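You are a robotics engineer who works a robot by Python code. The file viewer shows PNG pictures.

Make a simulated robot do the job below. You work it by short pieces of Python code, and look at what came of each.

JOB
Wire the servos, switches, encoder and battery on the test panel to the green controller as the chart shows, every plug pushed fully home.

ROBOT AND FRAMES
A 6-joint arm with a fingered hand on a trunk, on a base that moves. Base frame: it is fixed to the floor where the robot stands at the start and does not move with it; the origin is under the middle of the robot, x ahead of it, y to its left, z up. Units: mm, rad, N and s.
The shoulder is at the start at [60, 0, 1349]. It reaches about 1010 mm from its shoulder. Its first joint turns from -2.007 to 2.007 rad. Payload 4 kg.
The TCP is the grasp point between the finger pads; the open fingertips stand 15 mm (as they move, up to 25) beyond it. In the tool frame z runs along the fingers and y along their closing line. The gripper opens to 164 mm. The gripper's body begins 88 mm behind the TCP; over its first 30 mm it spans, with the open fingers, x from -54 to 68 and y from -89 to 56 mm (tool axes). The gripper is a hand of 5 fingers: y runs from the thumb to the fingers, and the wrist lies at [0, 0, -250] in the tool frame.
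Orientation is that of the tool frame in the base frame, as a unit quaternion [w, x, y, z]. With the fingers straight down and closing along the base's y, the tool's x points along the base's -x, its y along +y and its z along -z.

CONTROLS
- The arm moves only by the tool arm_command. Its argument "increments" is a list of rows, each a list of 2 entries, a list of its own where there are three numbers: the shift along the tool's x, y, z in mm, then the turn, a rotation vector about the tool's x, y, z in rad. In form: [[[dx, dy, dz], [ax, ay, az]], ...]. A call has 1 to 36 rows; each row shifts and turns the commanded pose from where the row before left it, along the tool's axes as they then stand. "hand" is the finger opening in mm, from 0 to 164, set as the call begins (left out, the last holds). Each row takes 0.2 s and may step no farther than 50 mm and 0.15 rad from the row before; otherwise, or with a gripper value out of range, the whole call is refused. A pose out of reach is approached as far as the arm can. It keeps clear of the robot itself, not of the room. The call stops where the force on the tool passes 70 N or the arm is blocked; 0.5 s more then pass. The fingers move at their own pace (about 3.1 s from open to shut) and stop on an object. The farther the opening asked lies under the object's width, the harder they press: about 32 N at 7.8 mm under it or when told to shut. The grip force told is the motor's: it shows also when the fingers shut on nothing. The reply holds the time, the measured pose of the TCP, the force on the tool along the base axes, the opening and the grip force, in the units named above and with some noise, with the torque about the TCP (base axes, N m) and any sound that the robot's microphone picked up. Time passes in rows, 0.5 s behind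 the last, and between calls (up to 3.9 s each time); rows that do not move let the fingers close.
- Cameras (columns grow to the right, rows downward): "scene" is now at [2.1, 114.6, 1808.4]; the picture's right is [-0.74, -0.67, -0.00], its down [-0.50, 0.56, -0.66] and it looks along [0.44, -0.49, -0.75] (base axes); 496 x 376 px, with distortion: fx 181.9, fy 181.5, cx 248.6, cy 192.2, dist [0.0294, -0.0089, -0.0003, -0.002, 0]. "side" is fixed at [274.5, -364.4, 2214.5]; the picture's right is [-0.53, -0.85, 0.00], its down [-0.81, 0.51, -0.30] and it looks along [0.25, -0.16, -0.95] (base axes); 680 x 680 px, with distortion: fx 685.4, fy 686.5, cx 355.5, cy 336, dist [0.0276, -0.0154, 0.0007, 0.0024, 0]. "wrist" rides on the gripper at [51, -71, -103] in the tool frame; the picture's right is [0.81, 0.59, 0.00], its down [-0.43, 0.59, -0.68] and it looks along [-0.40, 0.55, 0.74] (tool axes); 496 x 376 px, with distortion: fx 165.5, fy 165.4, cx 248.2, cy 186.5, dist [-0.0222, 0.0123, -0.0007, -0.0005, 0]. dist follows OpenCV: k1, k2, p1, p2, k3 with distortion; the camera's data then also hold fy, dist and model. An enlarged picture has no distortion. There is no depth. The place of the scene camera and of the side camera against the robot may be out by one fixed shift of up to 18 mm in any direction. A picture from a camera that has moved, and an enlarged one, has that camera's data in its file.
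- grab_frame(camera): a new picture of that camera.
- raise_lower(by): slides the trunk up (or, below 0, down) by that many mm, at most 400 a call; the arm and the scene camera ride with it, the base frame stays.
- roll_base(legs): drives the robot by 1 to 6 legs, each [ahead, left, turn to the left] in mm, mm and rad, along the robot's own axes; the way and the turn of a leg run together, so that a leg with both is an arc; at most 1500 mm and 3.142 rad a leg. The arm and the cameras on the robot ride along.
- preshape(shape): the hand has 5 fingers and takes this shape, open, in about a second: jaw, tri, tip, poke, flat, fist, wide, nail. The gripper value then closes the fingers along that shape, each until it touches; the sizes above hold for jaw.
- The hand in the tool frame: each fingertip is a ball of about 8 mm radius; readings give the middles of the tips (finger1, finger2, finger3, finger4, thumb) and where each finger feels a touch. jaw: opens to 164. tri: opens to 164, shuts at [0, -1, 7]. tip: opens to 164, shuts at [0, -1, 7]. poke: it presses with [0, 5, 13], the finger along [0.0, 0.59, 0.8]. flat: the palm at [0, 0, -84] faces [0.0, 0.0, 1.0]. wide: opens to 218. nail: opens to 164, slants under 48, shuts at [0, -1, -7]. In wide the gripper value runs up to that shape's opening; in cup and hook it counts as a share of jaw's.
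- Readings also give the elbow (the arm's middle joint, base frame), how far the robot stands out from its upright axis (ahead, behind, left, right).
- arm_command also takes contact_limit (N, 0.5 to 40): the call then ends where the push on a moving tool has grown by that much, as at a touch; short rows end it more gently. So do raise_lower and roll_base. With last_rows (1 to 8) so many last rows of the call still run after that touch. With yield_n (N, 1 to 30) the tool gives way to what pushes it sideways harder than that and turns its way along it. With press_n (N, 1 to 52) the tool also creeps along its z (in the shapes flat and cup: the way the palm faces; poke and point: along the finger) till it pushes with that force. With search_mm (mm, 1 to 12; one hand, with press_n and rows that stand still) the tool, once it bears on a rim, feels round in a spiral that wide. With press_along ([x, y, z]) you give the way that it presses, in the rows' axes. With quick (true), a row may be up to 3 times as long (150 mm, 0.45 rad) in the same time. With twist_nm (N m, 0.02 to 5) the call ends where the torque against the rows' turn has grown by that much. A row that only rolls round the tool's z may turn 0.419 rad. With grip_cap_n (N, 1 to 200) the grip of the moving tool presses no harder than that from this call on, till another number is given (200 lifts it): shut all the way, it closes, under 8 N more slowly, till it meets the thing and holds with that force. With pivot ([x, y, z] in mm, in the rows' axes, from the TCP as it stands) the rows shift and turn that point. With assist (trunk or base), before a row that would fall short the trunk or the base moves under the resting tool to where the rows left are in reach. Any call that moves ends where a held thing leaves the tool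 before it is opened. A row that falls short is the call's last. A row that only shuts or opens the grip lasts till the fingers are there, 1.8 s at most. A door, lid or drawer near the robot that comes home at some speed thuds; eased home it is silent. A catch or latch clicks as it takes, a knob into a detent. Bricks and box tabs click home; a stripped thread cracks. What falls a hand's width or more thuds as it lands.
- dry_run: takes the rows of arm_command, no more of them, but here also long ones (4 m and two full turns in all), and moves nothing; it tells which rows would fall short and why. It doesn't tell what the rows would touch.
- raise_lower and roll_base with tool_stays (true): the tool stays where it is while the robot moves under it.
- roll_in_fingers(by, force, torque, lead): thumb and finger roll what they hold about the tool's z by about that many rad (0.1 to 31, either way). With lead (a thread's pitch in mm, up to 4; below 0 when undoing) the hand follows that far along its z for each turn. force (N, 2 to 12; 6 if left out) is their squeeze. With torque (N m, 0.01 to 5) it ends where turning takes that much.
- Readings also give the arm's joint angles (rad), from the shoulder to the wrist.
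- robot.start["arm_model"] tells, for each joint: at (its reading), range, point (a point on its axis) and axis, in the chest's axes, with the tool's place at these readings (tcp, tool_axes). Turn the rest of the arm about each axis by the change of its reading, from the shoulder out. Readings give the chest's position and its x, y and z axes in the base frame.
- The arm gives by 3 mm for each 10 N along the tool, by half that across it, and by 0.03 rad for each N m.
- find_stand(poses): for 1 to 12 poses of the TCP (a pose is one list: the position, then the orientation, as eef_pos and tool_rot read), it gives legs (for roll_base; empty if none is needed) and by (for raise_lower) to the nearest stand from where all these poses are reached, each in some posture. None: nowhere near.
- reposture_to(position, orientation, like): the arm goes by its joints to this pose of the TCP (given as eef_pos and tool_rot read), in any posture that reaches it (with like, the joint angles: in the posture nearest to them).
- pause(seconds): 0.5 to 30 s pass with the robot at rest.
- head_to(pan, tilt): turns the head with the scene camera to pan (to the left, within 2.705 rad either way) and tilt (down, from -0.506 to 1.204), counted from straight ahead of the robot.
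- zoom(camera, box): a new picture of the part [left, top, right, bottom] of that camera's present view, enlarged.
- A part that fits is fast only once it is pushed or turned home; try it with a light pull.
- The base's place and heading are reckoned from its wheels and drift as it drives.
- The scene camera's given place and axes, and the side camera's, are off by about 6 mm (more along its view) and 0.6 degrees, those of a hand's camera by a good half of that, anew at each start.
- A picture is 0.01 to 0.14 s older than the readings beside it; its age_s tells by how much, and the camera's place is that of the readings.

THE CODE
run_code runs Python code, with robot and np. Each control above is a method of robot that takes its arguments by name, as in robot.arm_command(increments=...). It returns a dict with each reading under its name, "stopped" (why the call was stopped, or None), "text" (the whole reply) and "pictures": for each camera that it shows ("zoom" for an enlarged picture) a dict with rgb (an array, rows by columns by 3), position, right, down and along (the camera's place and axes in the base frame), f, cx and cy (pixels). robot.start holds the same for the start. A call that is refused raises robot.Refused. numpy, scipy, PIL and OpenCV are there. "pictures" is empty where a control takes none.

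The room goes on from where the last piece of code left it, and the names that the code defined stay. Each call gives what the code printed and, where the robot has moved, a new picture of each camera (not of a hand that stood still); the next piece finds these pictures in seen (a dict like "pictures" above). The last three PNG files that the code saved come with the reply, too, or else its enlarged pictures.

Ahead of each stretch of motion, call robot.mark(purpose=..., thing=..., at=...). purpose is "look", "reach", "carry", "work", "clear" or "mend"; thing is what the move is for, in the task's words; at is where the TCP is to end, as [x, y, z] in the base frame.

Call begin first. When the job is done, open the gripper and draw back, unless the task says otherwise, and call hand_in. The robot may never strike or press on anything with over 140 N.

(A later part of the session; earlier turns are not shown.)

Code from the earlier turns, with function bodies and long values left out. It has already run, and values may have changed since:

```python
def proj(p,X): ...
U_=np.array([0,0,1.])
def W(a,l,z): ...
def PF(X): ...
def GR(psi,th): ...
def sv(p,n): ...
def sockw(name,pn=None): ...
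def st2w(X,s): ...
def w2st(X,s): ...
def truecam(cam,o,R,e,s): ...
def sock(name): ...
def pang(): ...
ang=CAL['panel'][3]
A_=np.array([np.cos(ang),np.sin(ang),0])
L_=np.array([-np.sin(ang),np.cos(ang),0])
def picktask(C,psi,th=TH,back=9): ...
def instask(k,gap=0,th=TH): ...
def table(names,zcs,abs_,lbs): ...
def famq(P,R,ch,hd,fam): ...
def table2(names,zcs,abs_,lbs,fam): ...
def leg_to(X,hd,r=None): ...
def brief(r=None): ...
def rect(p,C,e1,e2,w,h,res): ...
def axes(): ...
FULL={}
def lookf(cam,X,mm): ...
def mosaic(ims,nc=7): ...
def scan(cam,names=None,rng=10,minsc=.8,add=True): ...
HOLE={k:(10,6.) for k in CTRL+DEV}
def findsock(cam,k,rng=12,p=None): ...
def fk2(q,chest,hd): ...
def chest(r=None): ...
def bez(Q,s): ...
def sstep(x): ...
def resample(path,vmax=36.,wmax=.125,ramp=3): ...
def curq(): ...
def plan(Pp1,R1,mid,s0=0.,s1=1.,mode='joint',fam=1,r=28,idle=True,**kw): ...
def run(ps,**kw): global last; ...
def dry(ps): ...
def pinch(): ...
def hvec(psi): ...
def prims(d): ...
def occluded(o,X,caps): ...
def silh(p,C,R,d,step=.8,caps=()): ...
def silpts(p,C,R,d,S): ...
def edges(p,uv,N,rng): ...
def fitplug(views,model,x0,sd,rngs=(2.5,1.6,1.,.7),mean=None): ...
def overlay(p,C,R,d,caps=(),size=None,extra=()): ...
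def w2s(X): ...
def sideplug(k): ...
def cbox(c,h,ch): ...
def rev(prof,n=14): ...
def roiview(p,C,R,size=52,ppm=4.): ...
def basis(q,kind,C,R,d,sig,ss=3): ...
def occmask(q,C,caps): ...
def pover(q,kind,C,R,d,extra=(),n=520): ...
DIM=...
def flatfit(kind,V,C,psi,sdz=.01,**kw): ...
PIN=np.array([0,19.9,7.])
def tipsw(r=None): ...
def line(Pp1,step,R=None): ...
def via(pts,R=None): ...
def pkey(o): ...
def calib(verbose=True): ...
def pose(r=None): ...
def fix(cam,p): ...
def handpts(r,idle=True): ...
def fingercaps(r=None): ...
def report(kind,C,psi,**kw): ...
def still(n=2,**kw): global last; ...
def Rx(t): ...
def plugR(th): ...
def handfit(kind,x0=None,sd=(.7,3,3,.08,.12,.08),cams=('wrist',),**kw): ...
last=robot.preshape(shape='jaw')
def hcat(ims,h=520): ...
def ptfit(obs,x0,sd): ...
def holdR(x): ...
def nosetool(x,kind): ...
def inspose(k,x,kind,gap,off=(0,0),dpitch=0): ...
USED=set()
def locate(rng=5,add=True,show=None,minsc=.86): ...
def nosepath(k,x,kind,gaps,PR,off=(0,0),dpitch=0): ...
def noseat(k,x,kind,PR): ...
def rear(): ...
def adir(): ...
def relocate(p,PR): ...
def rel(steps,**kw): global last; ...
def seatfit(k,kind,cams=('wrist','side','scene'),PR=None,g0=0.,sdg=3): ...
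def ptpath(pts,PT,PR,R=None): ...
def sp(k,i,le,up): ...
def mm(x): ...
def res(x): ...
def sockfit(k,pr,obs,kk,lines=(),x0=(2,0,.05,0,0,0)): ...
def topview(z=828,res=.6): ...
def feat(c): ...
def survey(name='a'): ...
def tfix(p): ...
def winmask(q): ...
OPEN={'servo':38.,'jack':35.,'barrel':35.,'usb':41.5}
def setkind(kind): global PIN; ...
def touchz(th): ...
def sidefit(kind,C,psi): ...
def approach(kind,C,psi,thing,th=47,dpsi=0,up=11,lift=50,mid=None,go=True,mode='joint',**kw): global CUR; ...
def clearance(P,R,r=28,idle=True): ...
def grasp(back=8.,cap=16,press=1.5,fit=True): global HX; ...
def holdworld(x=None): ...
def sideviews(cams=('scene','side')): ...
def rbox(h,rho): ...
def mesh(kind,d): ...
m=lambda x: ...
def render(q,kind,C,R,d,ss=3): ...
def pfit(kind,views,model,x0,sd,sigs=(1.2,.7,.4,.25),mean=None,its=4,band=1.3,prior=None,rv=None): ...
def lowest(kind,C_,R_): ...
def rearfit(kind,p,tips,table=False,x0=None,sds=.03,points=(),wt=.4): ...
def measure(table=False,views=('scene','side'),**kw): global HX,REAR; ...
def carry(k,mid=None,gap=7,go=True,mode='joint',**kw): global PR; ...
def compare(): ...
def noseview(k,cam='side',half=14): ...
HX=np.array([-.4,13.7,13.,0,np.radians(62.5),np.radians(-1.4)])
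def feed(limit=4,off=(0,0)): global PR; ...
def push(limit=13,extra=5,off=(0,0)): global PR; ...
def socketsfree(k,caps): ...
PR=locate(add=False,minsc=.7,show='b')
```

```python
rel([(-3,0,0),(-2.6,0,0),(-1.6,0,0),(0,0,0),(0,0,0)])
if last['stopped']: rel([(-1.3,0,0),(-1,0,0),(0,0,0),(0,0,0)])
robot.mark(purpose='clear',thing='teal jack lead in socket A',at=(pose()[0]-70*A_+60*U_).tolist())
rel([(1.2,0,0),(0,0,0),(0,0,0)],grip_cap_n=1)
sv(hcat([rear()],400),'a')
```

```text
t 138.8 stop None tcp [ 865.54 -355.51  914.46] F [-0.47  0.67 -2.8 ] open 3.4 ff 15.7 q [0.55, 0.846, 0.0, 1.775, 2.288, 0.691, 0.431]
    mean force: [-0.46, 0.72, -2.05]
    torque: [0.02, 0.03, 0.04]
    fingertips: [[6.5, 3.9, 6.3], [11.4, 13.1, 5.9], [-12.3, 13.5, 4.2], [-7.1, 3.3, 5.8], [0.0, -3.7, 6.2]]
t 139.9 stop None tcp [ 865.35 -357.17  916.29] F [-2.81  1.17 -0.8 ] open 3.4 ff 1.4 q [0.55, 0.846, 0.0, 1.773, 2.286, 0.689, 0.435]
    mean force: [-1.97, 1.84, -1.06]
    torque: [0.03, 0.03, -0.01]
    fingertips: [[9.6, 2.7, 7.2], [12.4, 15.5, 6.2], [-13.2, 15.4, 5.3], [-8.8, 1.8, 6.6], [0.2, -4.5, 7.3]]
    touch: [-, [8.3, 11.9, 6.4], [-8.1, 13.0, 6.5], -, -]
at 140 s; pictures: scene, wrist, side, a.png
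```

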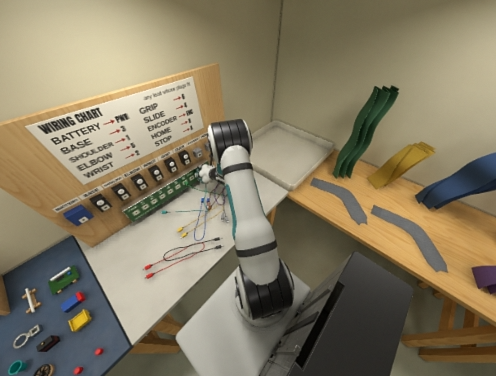

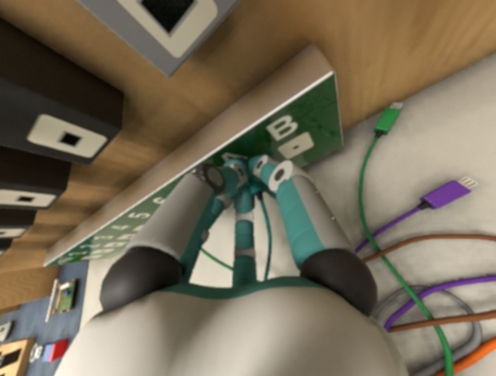

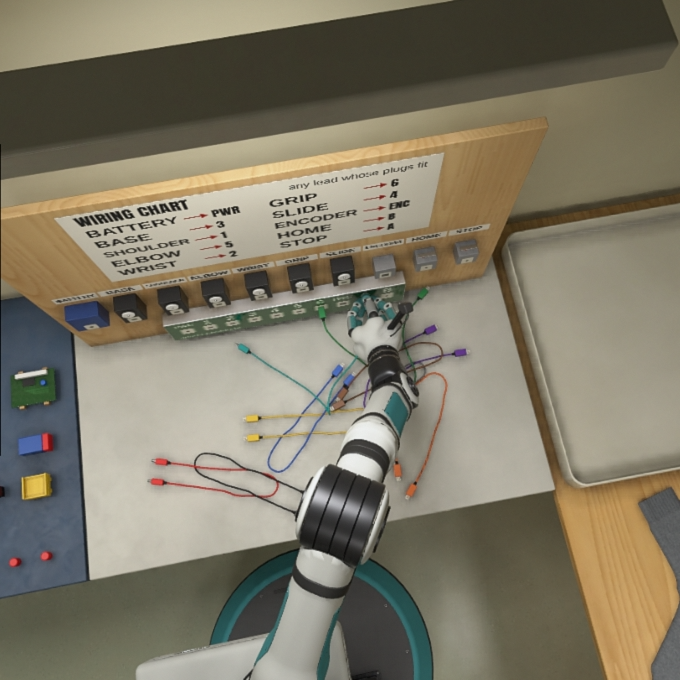

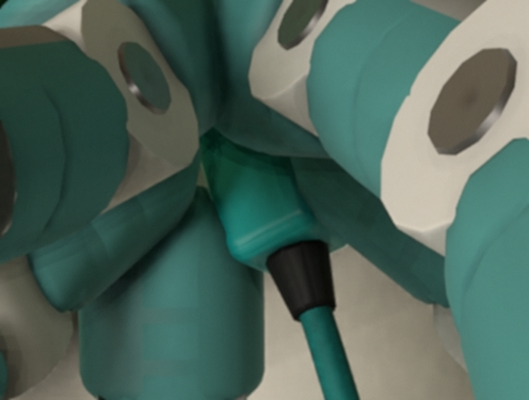

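```python
rel([(-2,0,0),(-2,0,0),(-2,0,0),(-1.5,0,0)],contact_limit=8)
sv(hcat([rear()],400),'a')
```

```text
t 141.6 stop None tcp [ 856.88 -355.97  915.06] F [ 0.24 -0.34  0.2 ] open 3.0 ff 1.3 q [0.559, 0.838, 0.0, 1.798, 2.292, 0.705, 0.419]
    torque: [-0.02, -0.03, 0.0]
    fingertips: [[9.7, 0.6, 6.3], [13.9, 15.8, 6.9], [-12.9, 16.1, 7.1], [-9.5, 1.5, 7.0], [0.0, -6.3, 6.2]]
    touch: [-, [7.9, 11.8, 8.1], [-6.9, 14.2, 8.4], -, -]
at 142 s; pictures: scene, wrist, side, a.png
```

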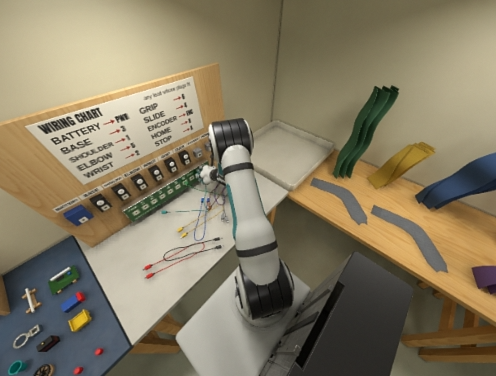

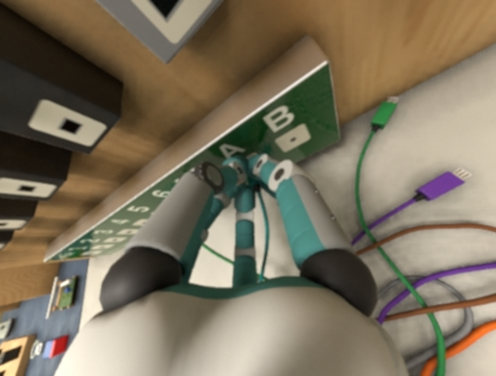

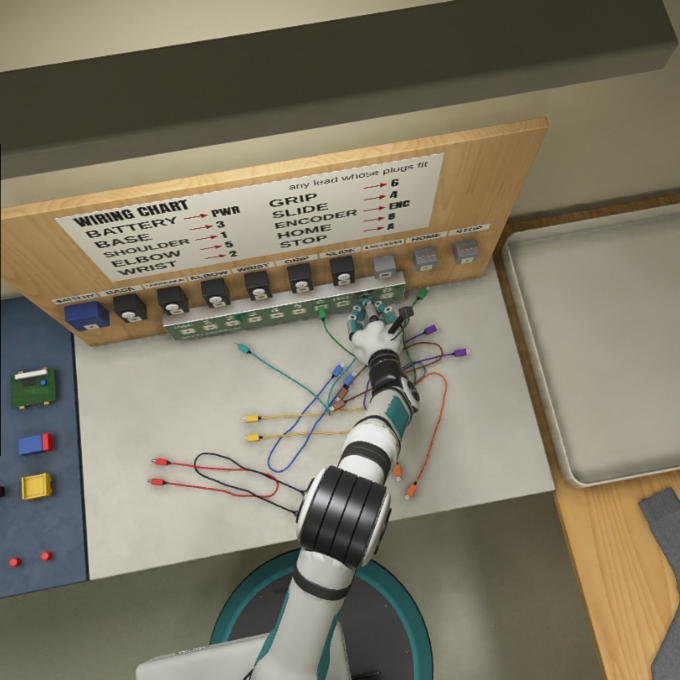

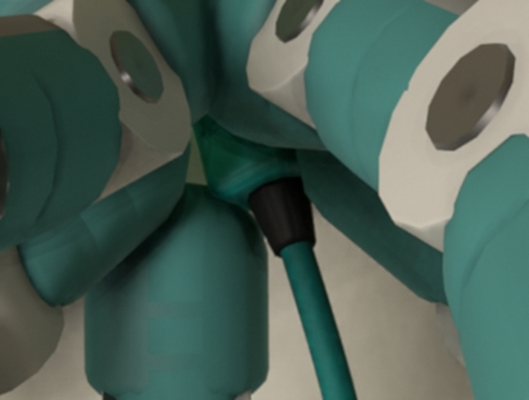

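```python
rel([(-2,0,0),(-4,0,0),(-8,0,3),(-14,0,12),(-18,0,20),(-18,0,22),(-12,0,16),(-5,0,7)],hand=38,grip_cap_n=16)
USED.add('A');PR=locate()
g,ims=seatfit('A','jack',('side',),PR,g0=0.3)
FD=survey('b');sv(hcat(ims+[lookf('side',sock('A')-12*A_,18)],400),'a')
```

```text
t 143.6 stop None tcp [ 776.06 -355.03  994.97] F [ 0.57 -0.1  -0.7 ] open 38.1 ff 0.0 q [0.648, 0.539, 0.0, 2.075, 2.164, 0.726, 0.485]
    torque: [0.02, 0.02, 0.0]
    fingertips: [[26.3, -7.8, 7.0], [16.5, 21.6, 6.4], [-15.6, 22.2, 5.8], [-26.2, -8.3, 7.4], [-0.1, -26.7, 6.0]]
located by ['B', 'SHOULDER', 'ELBOW', 'WRIST', 'SLIDE', 'ENCODER'] shift [0.96 0.52 0.08] turn mrad [ 0.47 -0.54 -1.86] sd [0.23 0.17 0.22] chi 0.18
A gap to plate -0.01 yaw, pitch [0.28 2.19] [0.03 0.22] [(4701, 0.223)]
0 red [641. 111.] 73
1 red [603. 123.] 73
2 blk [ 796. -479.] -47
3 blk [ 522. -172.] -123
4 blk [ 487. -150.] -117
5 yel [694. -83.] 85
6 yel [654. -79.] 85
7 teal [ 894. -361.] -1
8 teal [847. -86.] 48
9 blue [ 761. -274.] -51
10 blue [ 737. -294.] -52
11 brown [ 711. -276.] 126
12 brown [ 689. -263.] 106
13 grey [ 813. -329.] 156
14 grey [ 722. -411.] -39
15 grey [ 570. -279.] 149
16 grey [ 418. -291.] 142
17 green [ 895. -264.] -2
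18 green [ 897. -488.] -53
19 purp [ 813. -487.] -75
20 purp [ 751. -537.] -92
at 144 s; pictures: scene, wrist, side, b.png, a.png
```

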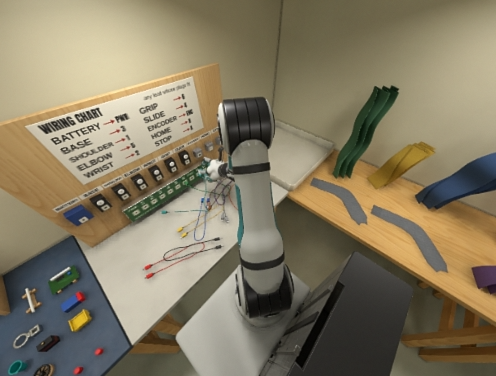

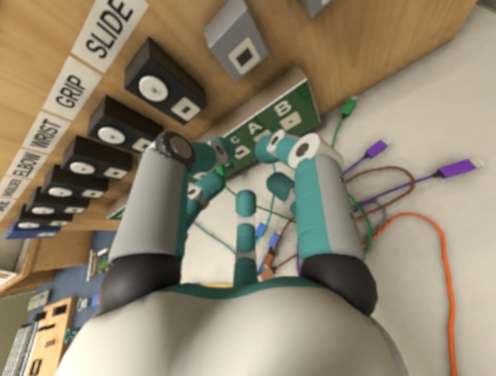

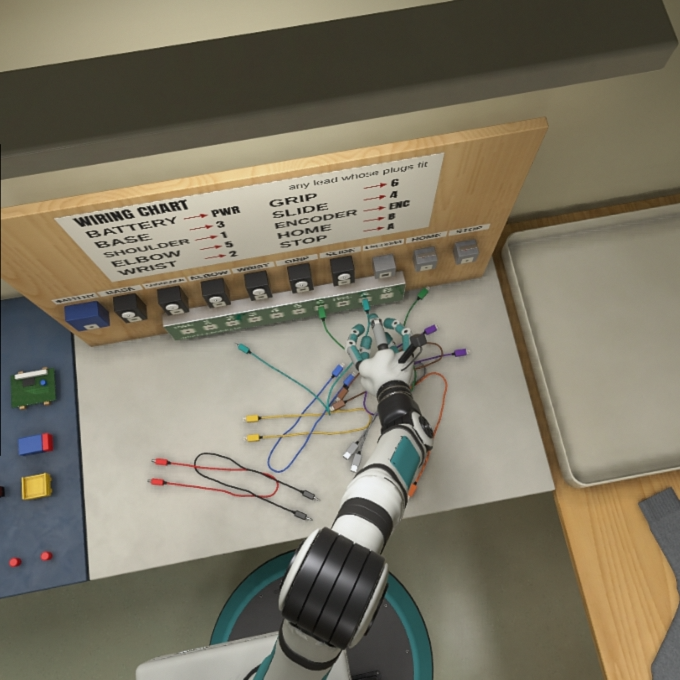

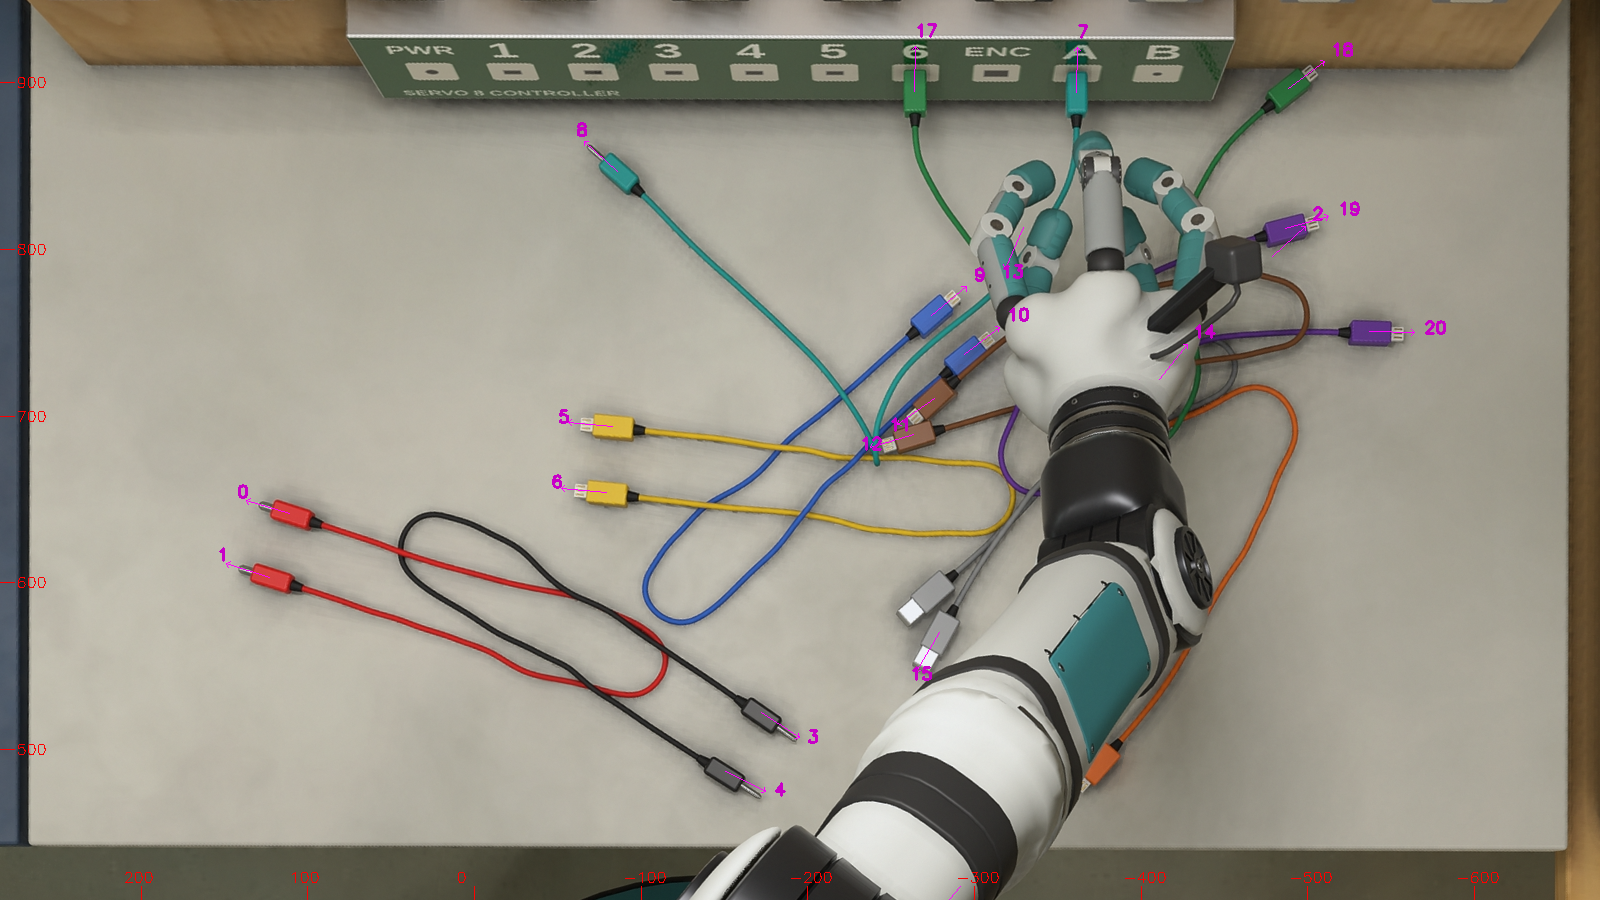

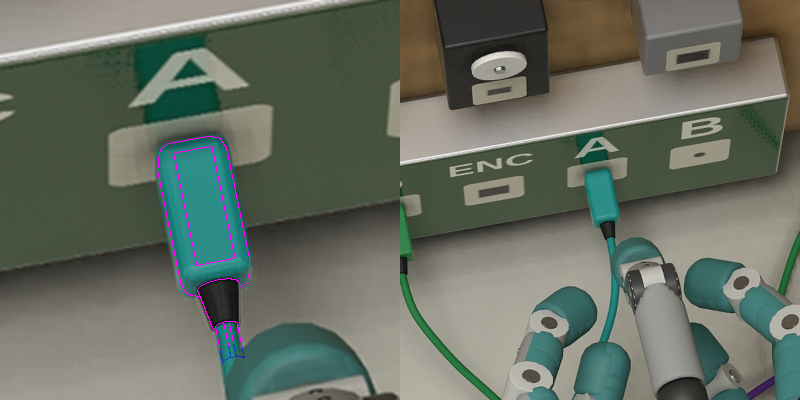

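```python
C,psi,im=sidefit('jack',FD[8][1],FD[8][2]);setkind('jack')
sv(hcat([im,lookf('scene',C,25)],400),'a')
for th in (47,50,53):
    o=[]
    for dp in (0,-8,-15,-22):
        R1=GR(psi+np.radians(dp),np.radians(th));G=C-8*hvec(psi);G[2]=touchz(np.radians(th))
        o.append((dp,round(min(clearance(G+u*U_-R1@PIN,R1,r_,False)[1] for u in (0,10,25) for r_ in (25.5,)),1)))
    print(th,o)
for k in ('STOP',):
    print(famq(*inspose(k,HX,'jack',-14),*chest(),1))
```

```text
side fit [846.51 -86.56 825.5 ] 47.3 [(6708, 0.19)]
47 [(0, -5.6), (-8, -2.6), (-15, 0.6), (-22, 3.5)]
50 [(0, -4.4), (-8, -1.3), (-15, 2.0), (-22, 5.8)]
53 [(0, -3.2), (-8, 0.1), (-15, 3.5), (-22, 7.4)]
[0.82 0.89 0.   1.3  1.53 0.72 1.15]
at 144 s; pictures: a.png
```

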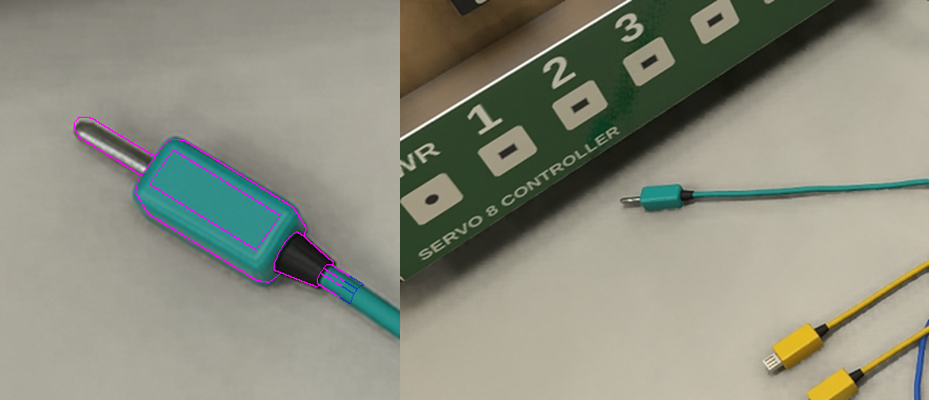

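```python
FD=survey('b')
for f in FD: print(f[0],np.round(PF(f[1]),1),round(np.degrees(f[2]-ang),1))
```

```text
Z (cam, box, name)
ray (p, u, v)
proj (p, X)
tri (rays)
onz (r, z)
zm (cam, box)
darkc (p, u, v, rx, ry)
fk (q)
q2R (q)
R2q (R)
pose (r=None)
rows_from (poses, P0, R0)
W (a, l, z)
PF (X)
toolray (p, u, v, r)
fplane (tr, angdeg, off)
least_squares (fun, x0, jac='2-point', bounds=(-inf, inf), method='trf', ftol=1e-08, xtol=1e-08, gtol=1e-08, x_scale=None, loss='linear', f_scale=1.0, diff_step=None, tr_solver=None, tr_options=None, jac_sparsity=None, max_nfev=None, verbose=0, args=(), kwargs=None, callback=None, workers=None)
Rz (t)
Ry (t)
ik (P, R, chest, hd)
margin (q)
GR (psi, th)
pinch2tcp (Pp, R)
evalstand (ab, lb, zc, hd)
res (x)
look (cam, X, half, p=None)
sv (p, n)
camR (p)
addobs (cam, p, u, v, name, stand=None, sig=0.7)
sockw (name, pn=None)
st2w (X, s)
w2st (X, s)
truecam (cam, o, R, e, s)
calib (verbose=True)
fix (cam, p)
sock (name)
pang ()
picktask (C, psi, th=np.float64(0.9948376736367679), back=9)
instask (k, gap=0, th=np.float64(0.9948376736367679))
table (names, zcs, abs_, lbs)
famq (P, R, ch, hd, fam)
table2 (names, zcs, abs_, lbs, fam)
leg_to (X, hd, r=None)
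brief (r=None)
rect (p, C, e1, e2, w, h, res)
axes ()
lookf (cam, X, mm)
findsock (cam, k, rng=12, p=None)
mosaic (ims, nc=7)
scan (cam, names=None, rng=10, minsc=0.8, add=True)
fk2 (q, chest, hd)
chest (r=None)
handpts (r, idle=True)
clearance (P, R, r=28, idle=True)
bez (Q, s)
sstep (x)
resample (path, vmax=36.0, wmax=0.125, ramp=3)
curq ()
plan (Pp1, R1, mid, s0=0.0, s1=1.0, mode='joint', fam=1, r=28, idle=True, **kw)
run (ps, **kw)
dry (ps)
pinch ()
hvec (psi)
sideplug (k)
map_coordinates (input, coordinates, output=None, order=3, mode='constant', cval=0.0, prefilter=True)
gaussian_filter (input, sigma, order=0, output=None, mode='reflect', cval=0.0, truncate=4.0, *, radius=None, axes=None)
prims (d)
fingercaps (r=None)
occluded (o, X, caps)
silh (p, C, R, d, step=0.8, caps=())
silpts (p, C, R, d, S)
edges (p, uv, N, rng)
fitplug (views, model, x0, sd, rngs=(2.5, 1.6, 1.0, 0.7), mean=None)
overlay (p, C, R, d, caps=(), size=None, extra=())
w2s (X)
m (x)
cbox (c, h, ch)
rev (prof, n=14)
mesh (kind, d)
roiview (p, C, R, size=52, ppm=4.0)
render (q, kind, C, R, d, ss=3)
basis (q, kind, C, R, d, sig, ss=3)
occmask (q, C, caps)
pfit (kind, views, model, x0, sd, sigs=(1.2, 0.7, 0.4, 0.25), mean=None, its=4, band=1.3, prior=None, rv=None)
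pover (q, kind, C, R, d, extra=(), n=520)
flatfit (kind, V, C, psi, sdz=0.01, **kw)
tipsw (r=None)
line (Pp1, step, R=None)
via (pts, R=None)
pkey (o)
report (kind, C, psi, **kw)
still (n=2, **kw)
Rx (t)
plugR (th)
handfit (kind, x0=None, sd=(0.7, 3, 3, 0.08, 0.12, 0.08), cams=('wrist',), **kw)
hcat (ims, h=520)
ptfit (obs, x0, sd)
holdR (x)
nosetool (x, kind)
inspose (k, x, kind, gap, off=(0, 0), dpitch=0)
socketsfree (k, caps)
locate (rng=5, add=True, show=None, minsc=0.86)
nosepath (k, x, kind, gaps, PR, off=(0, 0), dpitch=0)
noseat (k, x, kind, PR)
rear ()
adir ()
relocate (p, PR)
rel (steps, **kw)
seatfit (k, kind, cams=('wrist', 'side', 'scene'), PR=None, g0=0.0, sdg=3)
ptpath (pts, PT, PR, R=None)
sp (k, i, le, up)
mm (x)
sockfit (k, pr, obs, kk, lines=(), x0=(2, 0, 0.05, 0, 0, 0))
topview (z=828, res=0.6)
feat (c)
survey (name='a')
tfix (p)
winmask (q)
_roiview (p, C, R, size=52, ppm=4.0)
rearfit (kind, p, tips, table=False, x0=None, sds=0.03, points=(), wt=0.4)
setkind (kind)
touchz (th)
sidefit (kind, C, psi)
grasp (back=8.0, cap=16, press=1.5, fit=True)
measure (table=False, views=('scene', 'side'), **kw)
holdworld (x=None)
sideviews (cams=('scene', 'side'))
rbox (h, rho)
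_mesh (kind, d)
lowest (kind, C_, R_)
carry (k, mid=None, gap=7, go=True, mode='joint', **kw)
compare ()
noseview (k, cam='side', half=14)
feed (limit=4, off=(0, 0))
push (limit=13, extra=5, off=(0, 0))
0 red [641. 111.] 73
1 red [603. 123.] 73
2 blk [ 796. -479.] -49
3 blk [ 522. -172.] -123
4 blk [ 487. -151.] -116
5 yel [694. -83.] 86
6 yel [654. -79.] 85
7 teal [ 894. -361.] -1
8 teal [847. -86.] 48
9 blue [ 761. -274.] -51
10 blue [ 737. -294.] -52
11 brown [ 711. -276.] 126
12 brown [ 689. -263.] 106
13 grey [ 813. -330.] 155
14 grey [ 722. -411.] -37
15 grey [ 570. -279.] 149
16 grey [ 418. -291.] 141
17 green [ 895. -264.] -2
18 green [ 897. -488.] -52
19 purp [ 812. -487.] -75
20 purp [ 751. -537.] -92
red [641.4 110.9 825.5] 72.6
red [603.4 123.  825.5] 72.6
blk [ 795.7 -479.2  825.5] -48.7
blk [ 522.  -172.3  825.5] -122.9
blk [ 487.1 -150.5  825.5] -116.0
yel [693.8 -83.1 825.5] 85.6
yel [654.  -79.2 825.5] 84.7
teal [ 894.3 -361.1  825.5] -0.9
teal [846.7 -86.  825.5] 48.3
blue [ 760.7 -274.2  825.5] -51.4
blue [ 736.9 -293.7  825.5] -52.0
brown [ 710.6 -275.7  825.5] 125.8
brown [ 688.8 -263.4  825.5] 105.9
grey [ 813.4 -329.5  825.5] 155.2
grey [ 722.  -411.2  825.5] -37.0
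grey [ 570.1 -278.9  825.5] 148.7
grey [ 418.  -291.3  825.5] 140.9
green [ 894.8 -264.   825.5] -1.8
green [ 896.5 -488.2  825.5] -52.5
purp [ 812.5 -486.6  825.5] -75.0
purp [ 750.7 -537.2  825.5] -91.6
at 144 s; pictures: b.png
```

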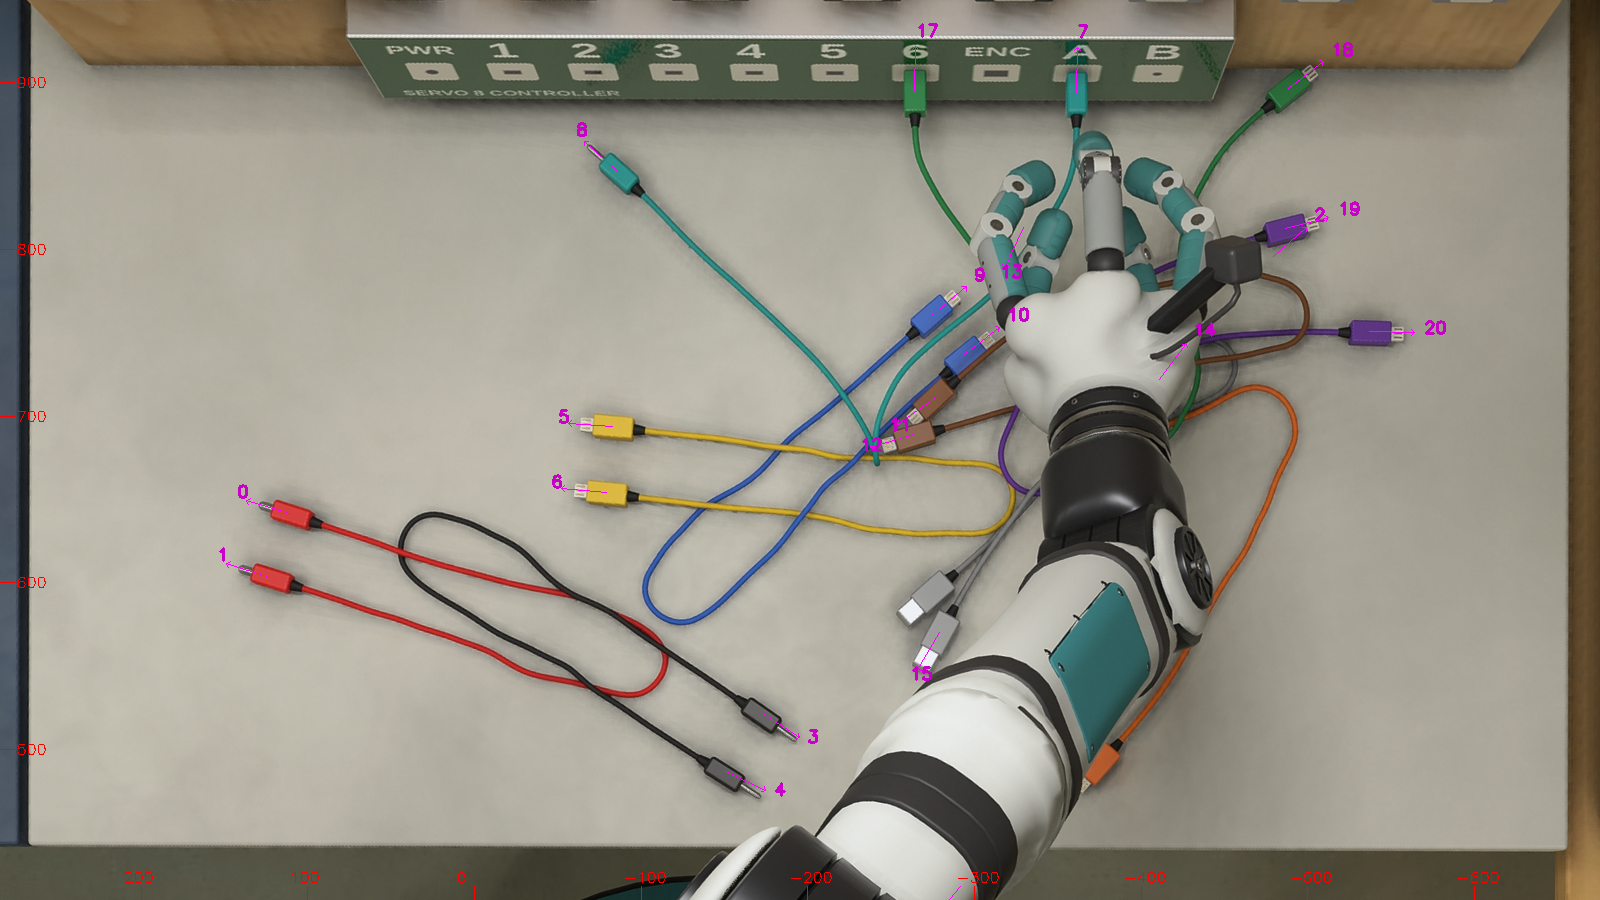

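```python
X=[f for f in FD if f[0]=='teal' and PF(f[1])[1]>-200][0]
C,psi,im=sidefit('jack',X[1],X[2]);setkind('jack')
for th in (47,48.5,50):
    for dp in (-14,-18,-22):
        R1=GR(psi+np.radians(dp),np.radians(th));G=C-8.5*hvec(psi);G[2]=touchz(np.radians(th))-1.5
        P=G-R1@PIN;H=handpts(26.5,False);Xh=P+H[:,:3]@R1.T
        d=PF(sock('2'))[0]-np.array([PF(x)[0] for x in Xh])-H[:,3];i=np.argmin(d)
        print(th,dp,clearance(P,R1,26.5,False),clearance(P,R1,20,False),i,PF(Xh[i]),round(d[i],1))
print(PF(pinch()))
ps=approach('jack',C,psi,'teal lead, second plug',th=48.5,dpsi=-18,mid=[W(770,-260,990),W(800,-110,930)],go=False)
sv(hcat([im,lookf('side',C,70)],450),'a')
```

```text
side fit [846.49 -86.55 825.5 ] 47.4 [(6723, 0.191)]
47 -14 (-2.3482743706873634, 0.12935255015283076) (-0.23243002547451397, 3.102305706177509) 1 [ 872.57 -120.74  861.37] 0.1
47 -18 (-2.3482743706873634, 2.1225774259877497) (-0.23243002547451397, 4.820185326298178) 1 [ 870.54 -122.9   861.37] 2.1
47 -22 (-2.3482743706873634, 3.548685709411597) (-0.23243002547451397, 5.7902394007690745) 29 [869.12 -79.32 883.08] 3.5
48.5 -14 (-2.3652901205459784, 0.7408985696334103) (-0.16827758829367667, 3.5843740329285136) 1 [ 871.84 -121.22  862.2 ] 0.8
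48.5 -18 (-2.3652901205459784, 2.787229720343044) (-0.16827758829367667, 5.360255930460703) 1 [ 869.79 -123.33  862.2 ] 2.9
48.5 -22 (-2.3652901205459784, 4.852818670626462) (-0.16827758829367667, 7.001425969121938) 29 [867.81 -79.94 884.43] 4.9
50 -14 (-2.381712843778132, 1.4404408186246265) (-0.10503784713284858, 4.1459474368251445) 1 [ 871.11 -121.71  863.  ] 1.6
50 -18 (-2.381712843778132, 3.5244817434632196) (-0.10503784713284858, 5.969802801665665) 1 [ 869.02 -123.76  863.  ] 3.6
50 -22 (-2.381712843778132, 5.746738070844714) (-0.10503784713284858, 7.922499013256964) 1 [ 866.79 -125.65  863.  ] 5.9
[ 773.71 -355.17  975.26]
plan: 12 rows, margin 0.43 (end 0.70), max dq 0.01, table 9.6 (mid 35.3), panel 1.9, pitch -2..13, q end [0.19 0.82 0.   1.87 2.   0.56 0.57]
every row is in reach
at 144 s; pictures: scene, wrist, side, a.png
```

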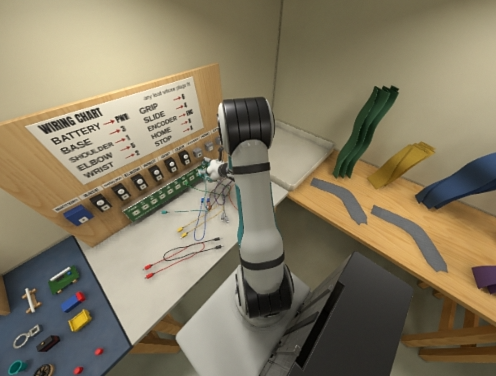

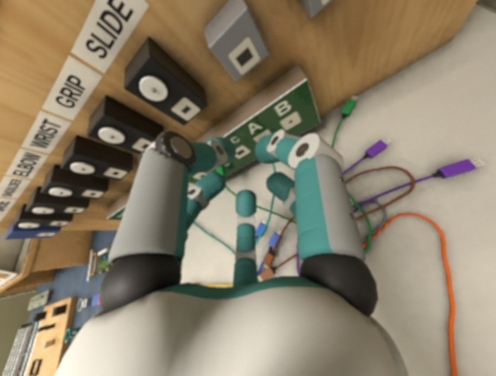

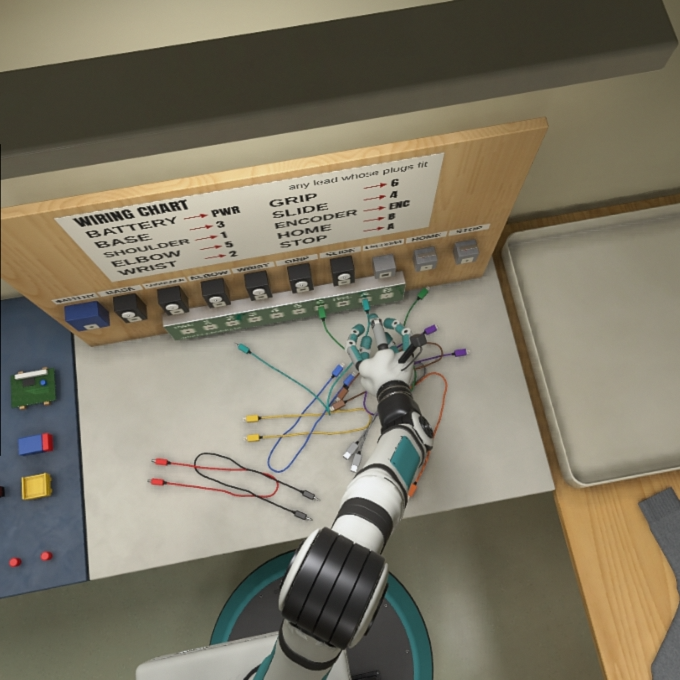

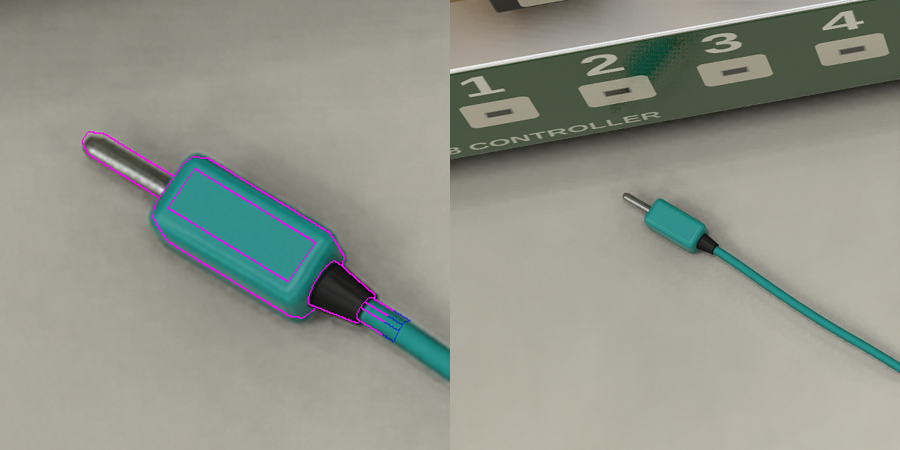

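```python
OPEN['jack']=36.5
ps=approach('jack',C,psi,'teal lead, second plug',th=48.5,dpsi=-21,mid=[W(770,-260,990),W(805,-105,920)],go=True)
print(clearance(*pose(),26.5,False))
```

```text
plan: 12 rows, margin 0.43 (end 0.68), max dq 0.01, table 9.6 (mid 32.9), panel 3.5, pitch -2..13, q end [0.18 0.81 0.   1.89 2.09 0.54 0.52]
every row is in reach
t 146.8 stop None tcp [850.03 -89.11 859.05] F [ 0.59 -0.42 -0.5 ] open 37.4 ff 0.1 q [0.175, 0.81, 0.0, 1.88, 2.096, 0.534, 0.527]
    torque: [0.0, -0.02, 0.01]
    fingertips: [[25.4, -8.4, 6.9], [15.1, 21.6, 6.5], [-16.4, 21.2, 5.2], [-24.9, -7.5, 7.3], [-0.1, -26.7, 6.0]]
plug [846.39 -85.3  825.5 ] 49.0 [(7481, 0.192)]
f2 [-15.1  -15.52  13.12] f3 [-3.55 13.79 14.23] pinch [-7.06 -2.52 15.02]
(9.367467689359273, 1.5543895584666156)
at 147 s; pictures: scene, wrist, side, a.png
```

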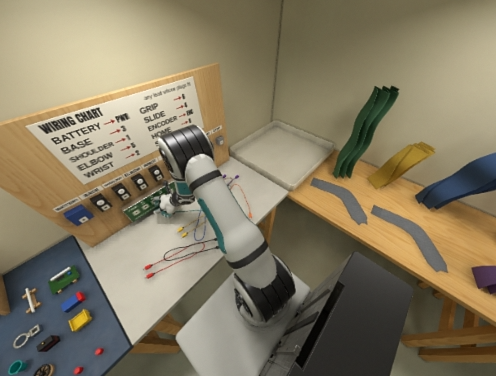

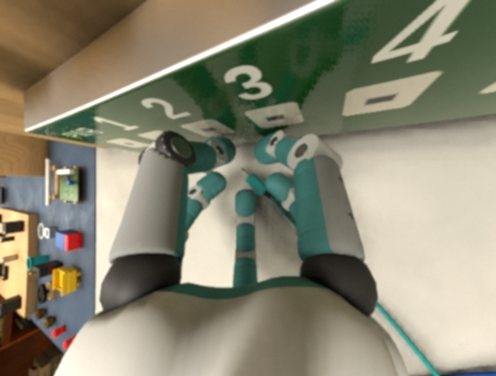

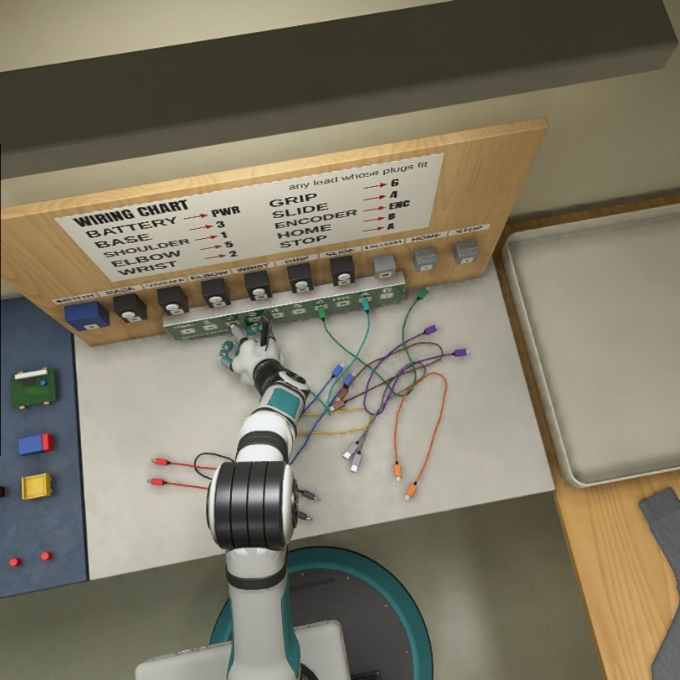

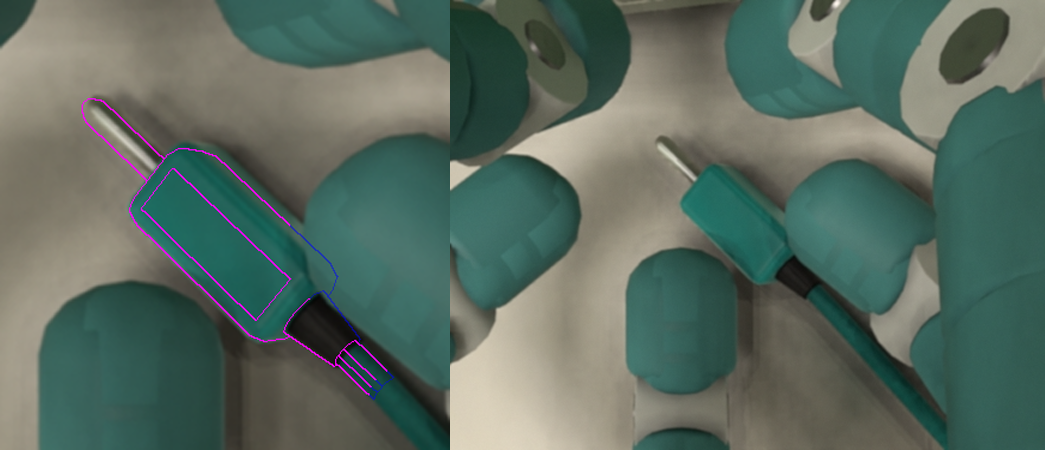

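```python
grasp(back=7.2,cap=16,fit=False)
caps=fingercaps()
c,p_,im,e=flatfit('jack',[(lookf('wrist',CUR['C'],30),caps,1.)],CUR['C'],CUR['psi']-np.radians(12),sigs=(1.5,.9,.5,.3));print(PF(c),np.degrees(p_-ang),e)
sv(hcat([im[0],rear(),lookf('scene',CUR['C'],30),lookf('side',CUR['C'],40)],380),'a')
```

```text
t 147.7 stop None tcp [847.7  -89.65 849.17] F [-0.75 -0.29  1.9 ] open 37.4 ff 0.1 q [0.176, 0.836, 0.0, 1.878, 2.135, 0.553, 0.483]
    torque: [0.02, 0.06, -0.02]
    fingertips: [[25.4, -8.4, 6.9], [15.9, 20.4, 5.9], [-16.4, 21.2, 5.2], [-24.9, -7.5, 7.3], [-0.1, -26.7, 6.0]]
    touch: [-, [24.7, 40.3, -2.2], [-25.6, 41.5, -1.6], -, -]
t 149.8 stop None tcp [847.91 -88.92 849.6 ] F [0.14 1.87 2.1 ] open 7.8 ff 16.2 q [0.176, 0.836, 0.0, 1.876, 2.135, 0.557, 0.485]
    mean force: [0.03, 0.06, 0.83]
    torque: [0.05, 0.0, 0.02]
    fingertips: [[6.1, 2.1, 5.0], [12.4, 12.5, 3.5], [-11.5, 11.5, 3.8], [-4.9, 2.8, 5.1], [-0.1, -5.7, 5.2]]
    touch: [-, -, [-8.0, 9.6, 6.6], -, -]
[844.17 -84.82 825.5 ] 45.81010687777134 [(1521, 0.378)]
at 155 s; pictures: scene, wrist, side, a.png
```

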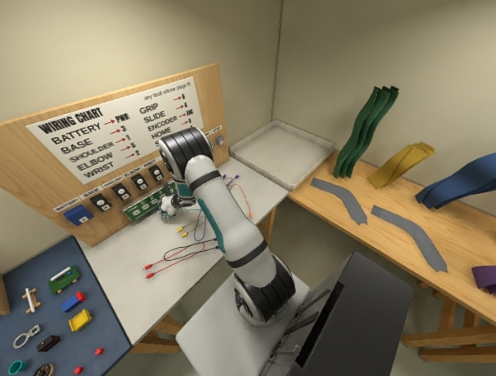

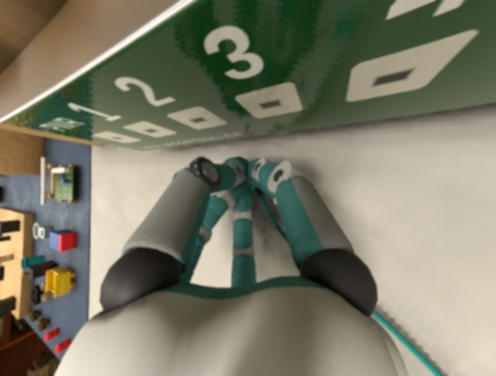

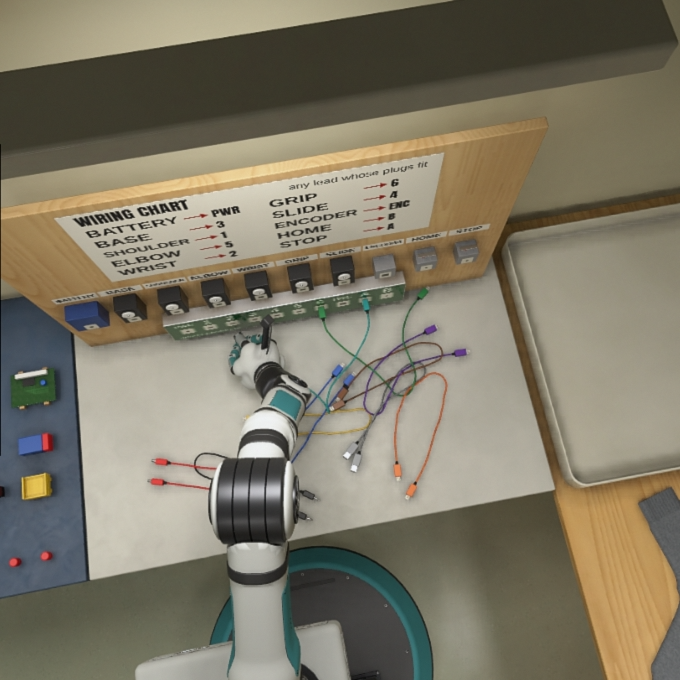

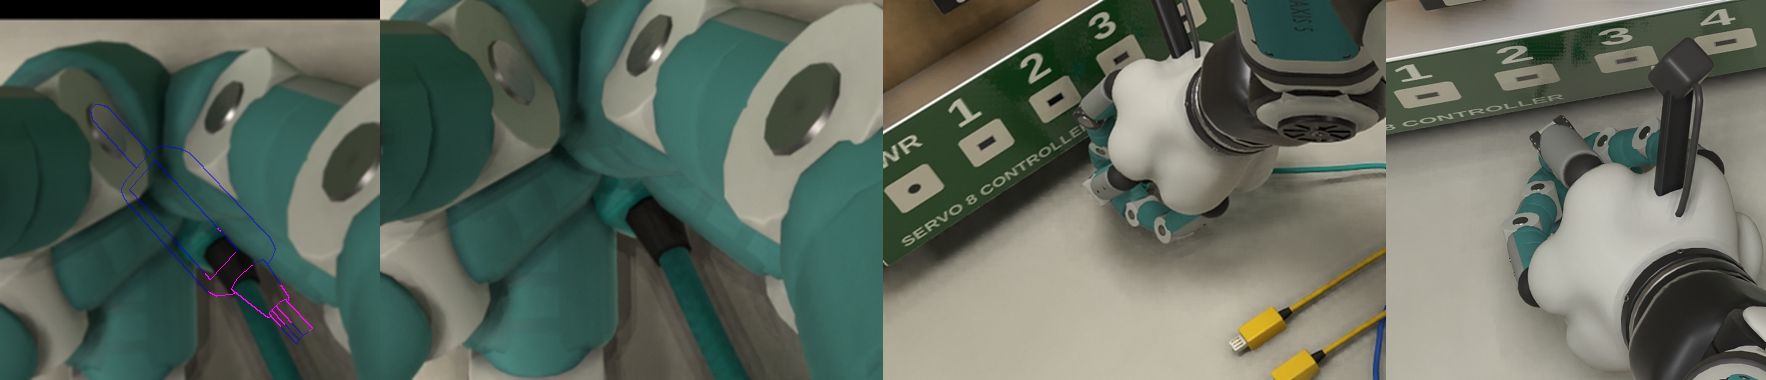

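```python
HXold=HX.copy();print('old',HXold[:3],np.degrees(HXold[3:]))
REARold=REAR
measure(True,views=None)
print(last['fingertips'])
sv(hcat([REARold,REAR,pover(roiview(tfix(REAR),HX[:3]-holdR(HX)[:,0]*13,holdR(HX),size=34,ppm=8),'jack',HX[:3],holdR(HX),DIM['jack'])],520),'a')
```

```text
old [-0.4 13.7 13. ] [ 0.  62.5 -1.4]
hold [ 0.33 13.75 14.99] roll,slant,yaw [-0.3  68.31  1.45] nose [-0.32  4.14 39.14] priors [ 0.56  0.79 -0.01] [(1680, 0.318)]
[[6.1, 2.1, 5.0], [12.4, 12.5, 3.5], [-11.5, 11.5, 3.8], [-4.9, 2.8, 5.1], [-0.1, -5.7, 5.2]]
at 157 s; pictures: a.png
```

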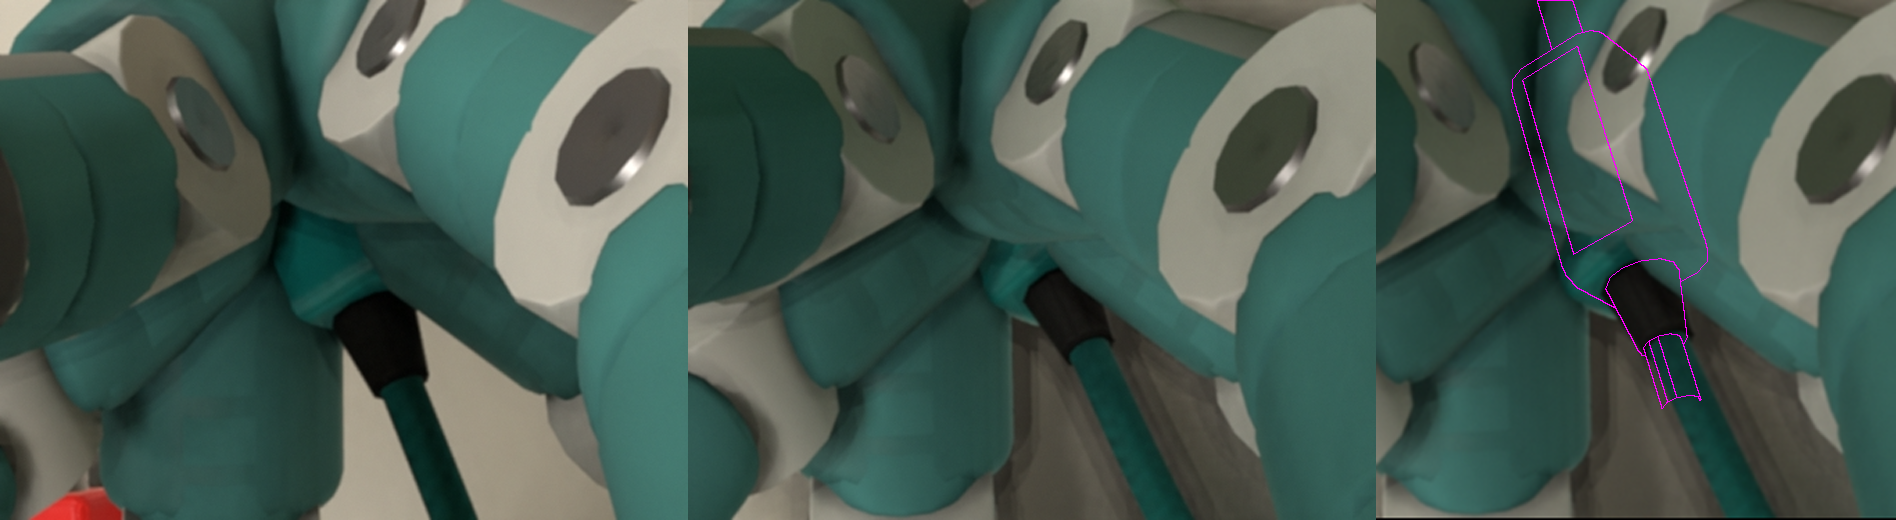

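```python
T=pinch()-26*A_+6*L_
robot.mark(purpose='mend',thing='teal lead, second plug',at=(T-pose()[1]@PIN).tolist())
rel([(-4,1,0),(-9,2,0),(-9,2,0),(-4,1,0)])
p=rear();sv(hcat([REAR,p],450),'a')
```

```text
t 158.6 stop None tcp [822.53 -82.7  849.66] F [-0.49 -0.4   2.  ] open 0.0 ff 0.2 q [0.173, 0.799, 0.0, 1.967, 2.21, 0.583, 0.4]
    torque: [0.0, 0.02, -0.04]
    fingertips: [[6.7, 0.6, 11.0], [11.4, 10.6, 7.9], [-13.4, 14.8, 5.9], [-8.1, 0.4, 7.1], [-0.1, -9.7, 8.9]]
    touch: [-, -, [-7.9, 17.5, 11.2], -, -]
at 160 s; pictures: scene, wrist, side, a.png
```

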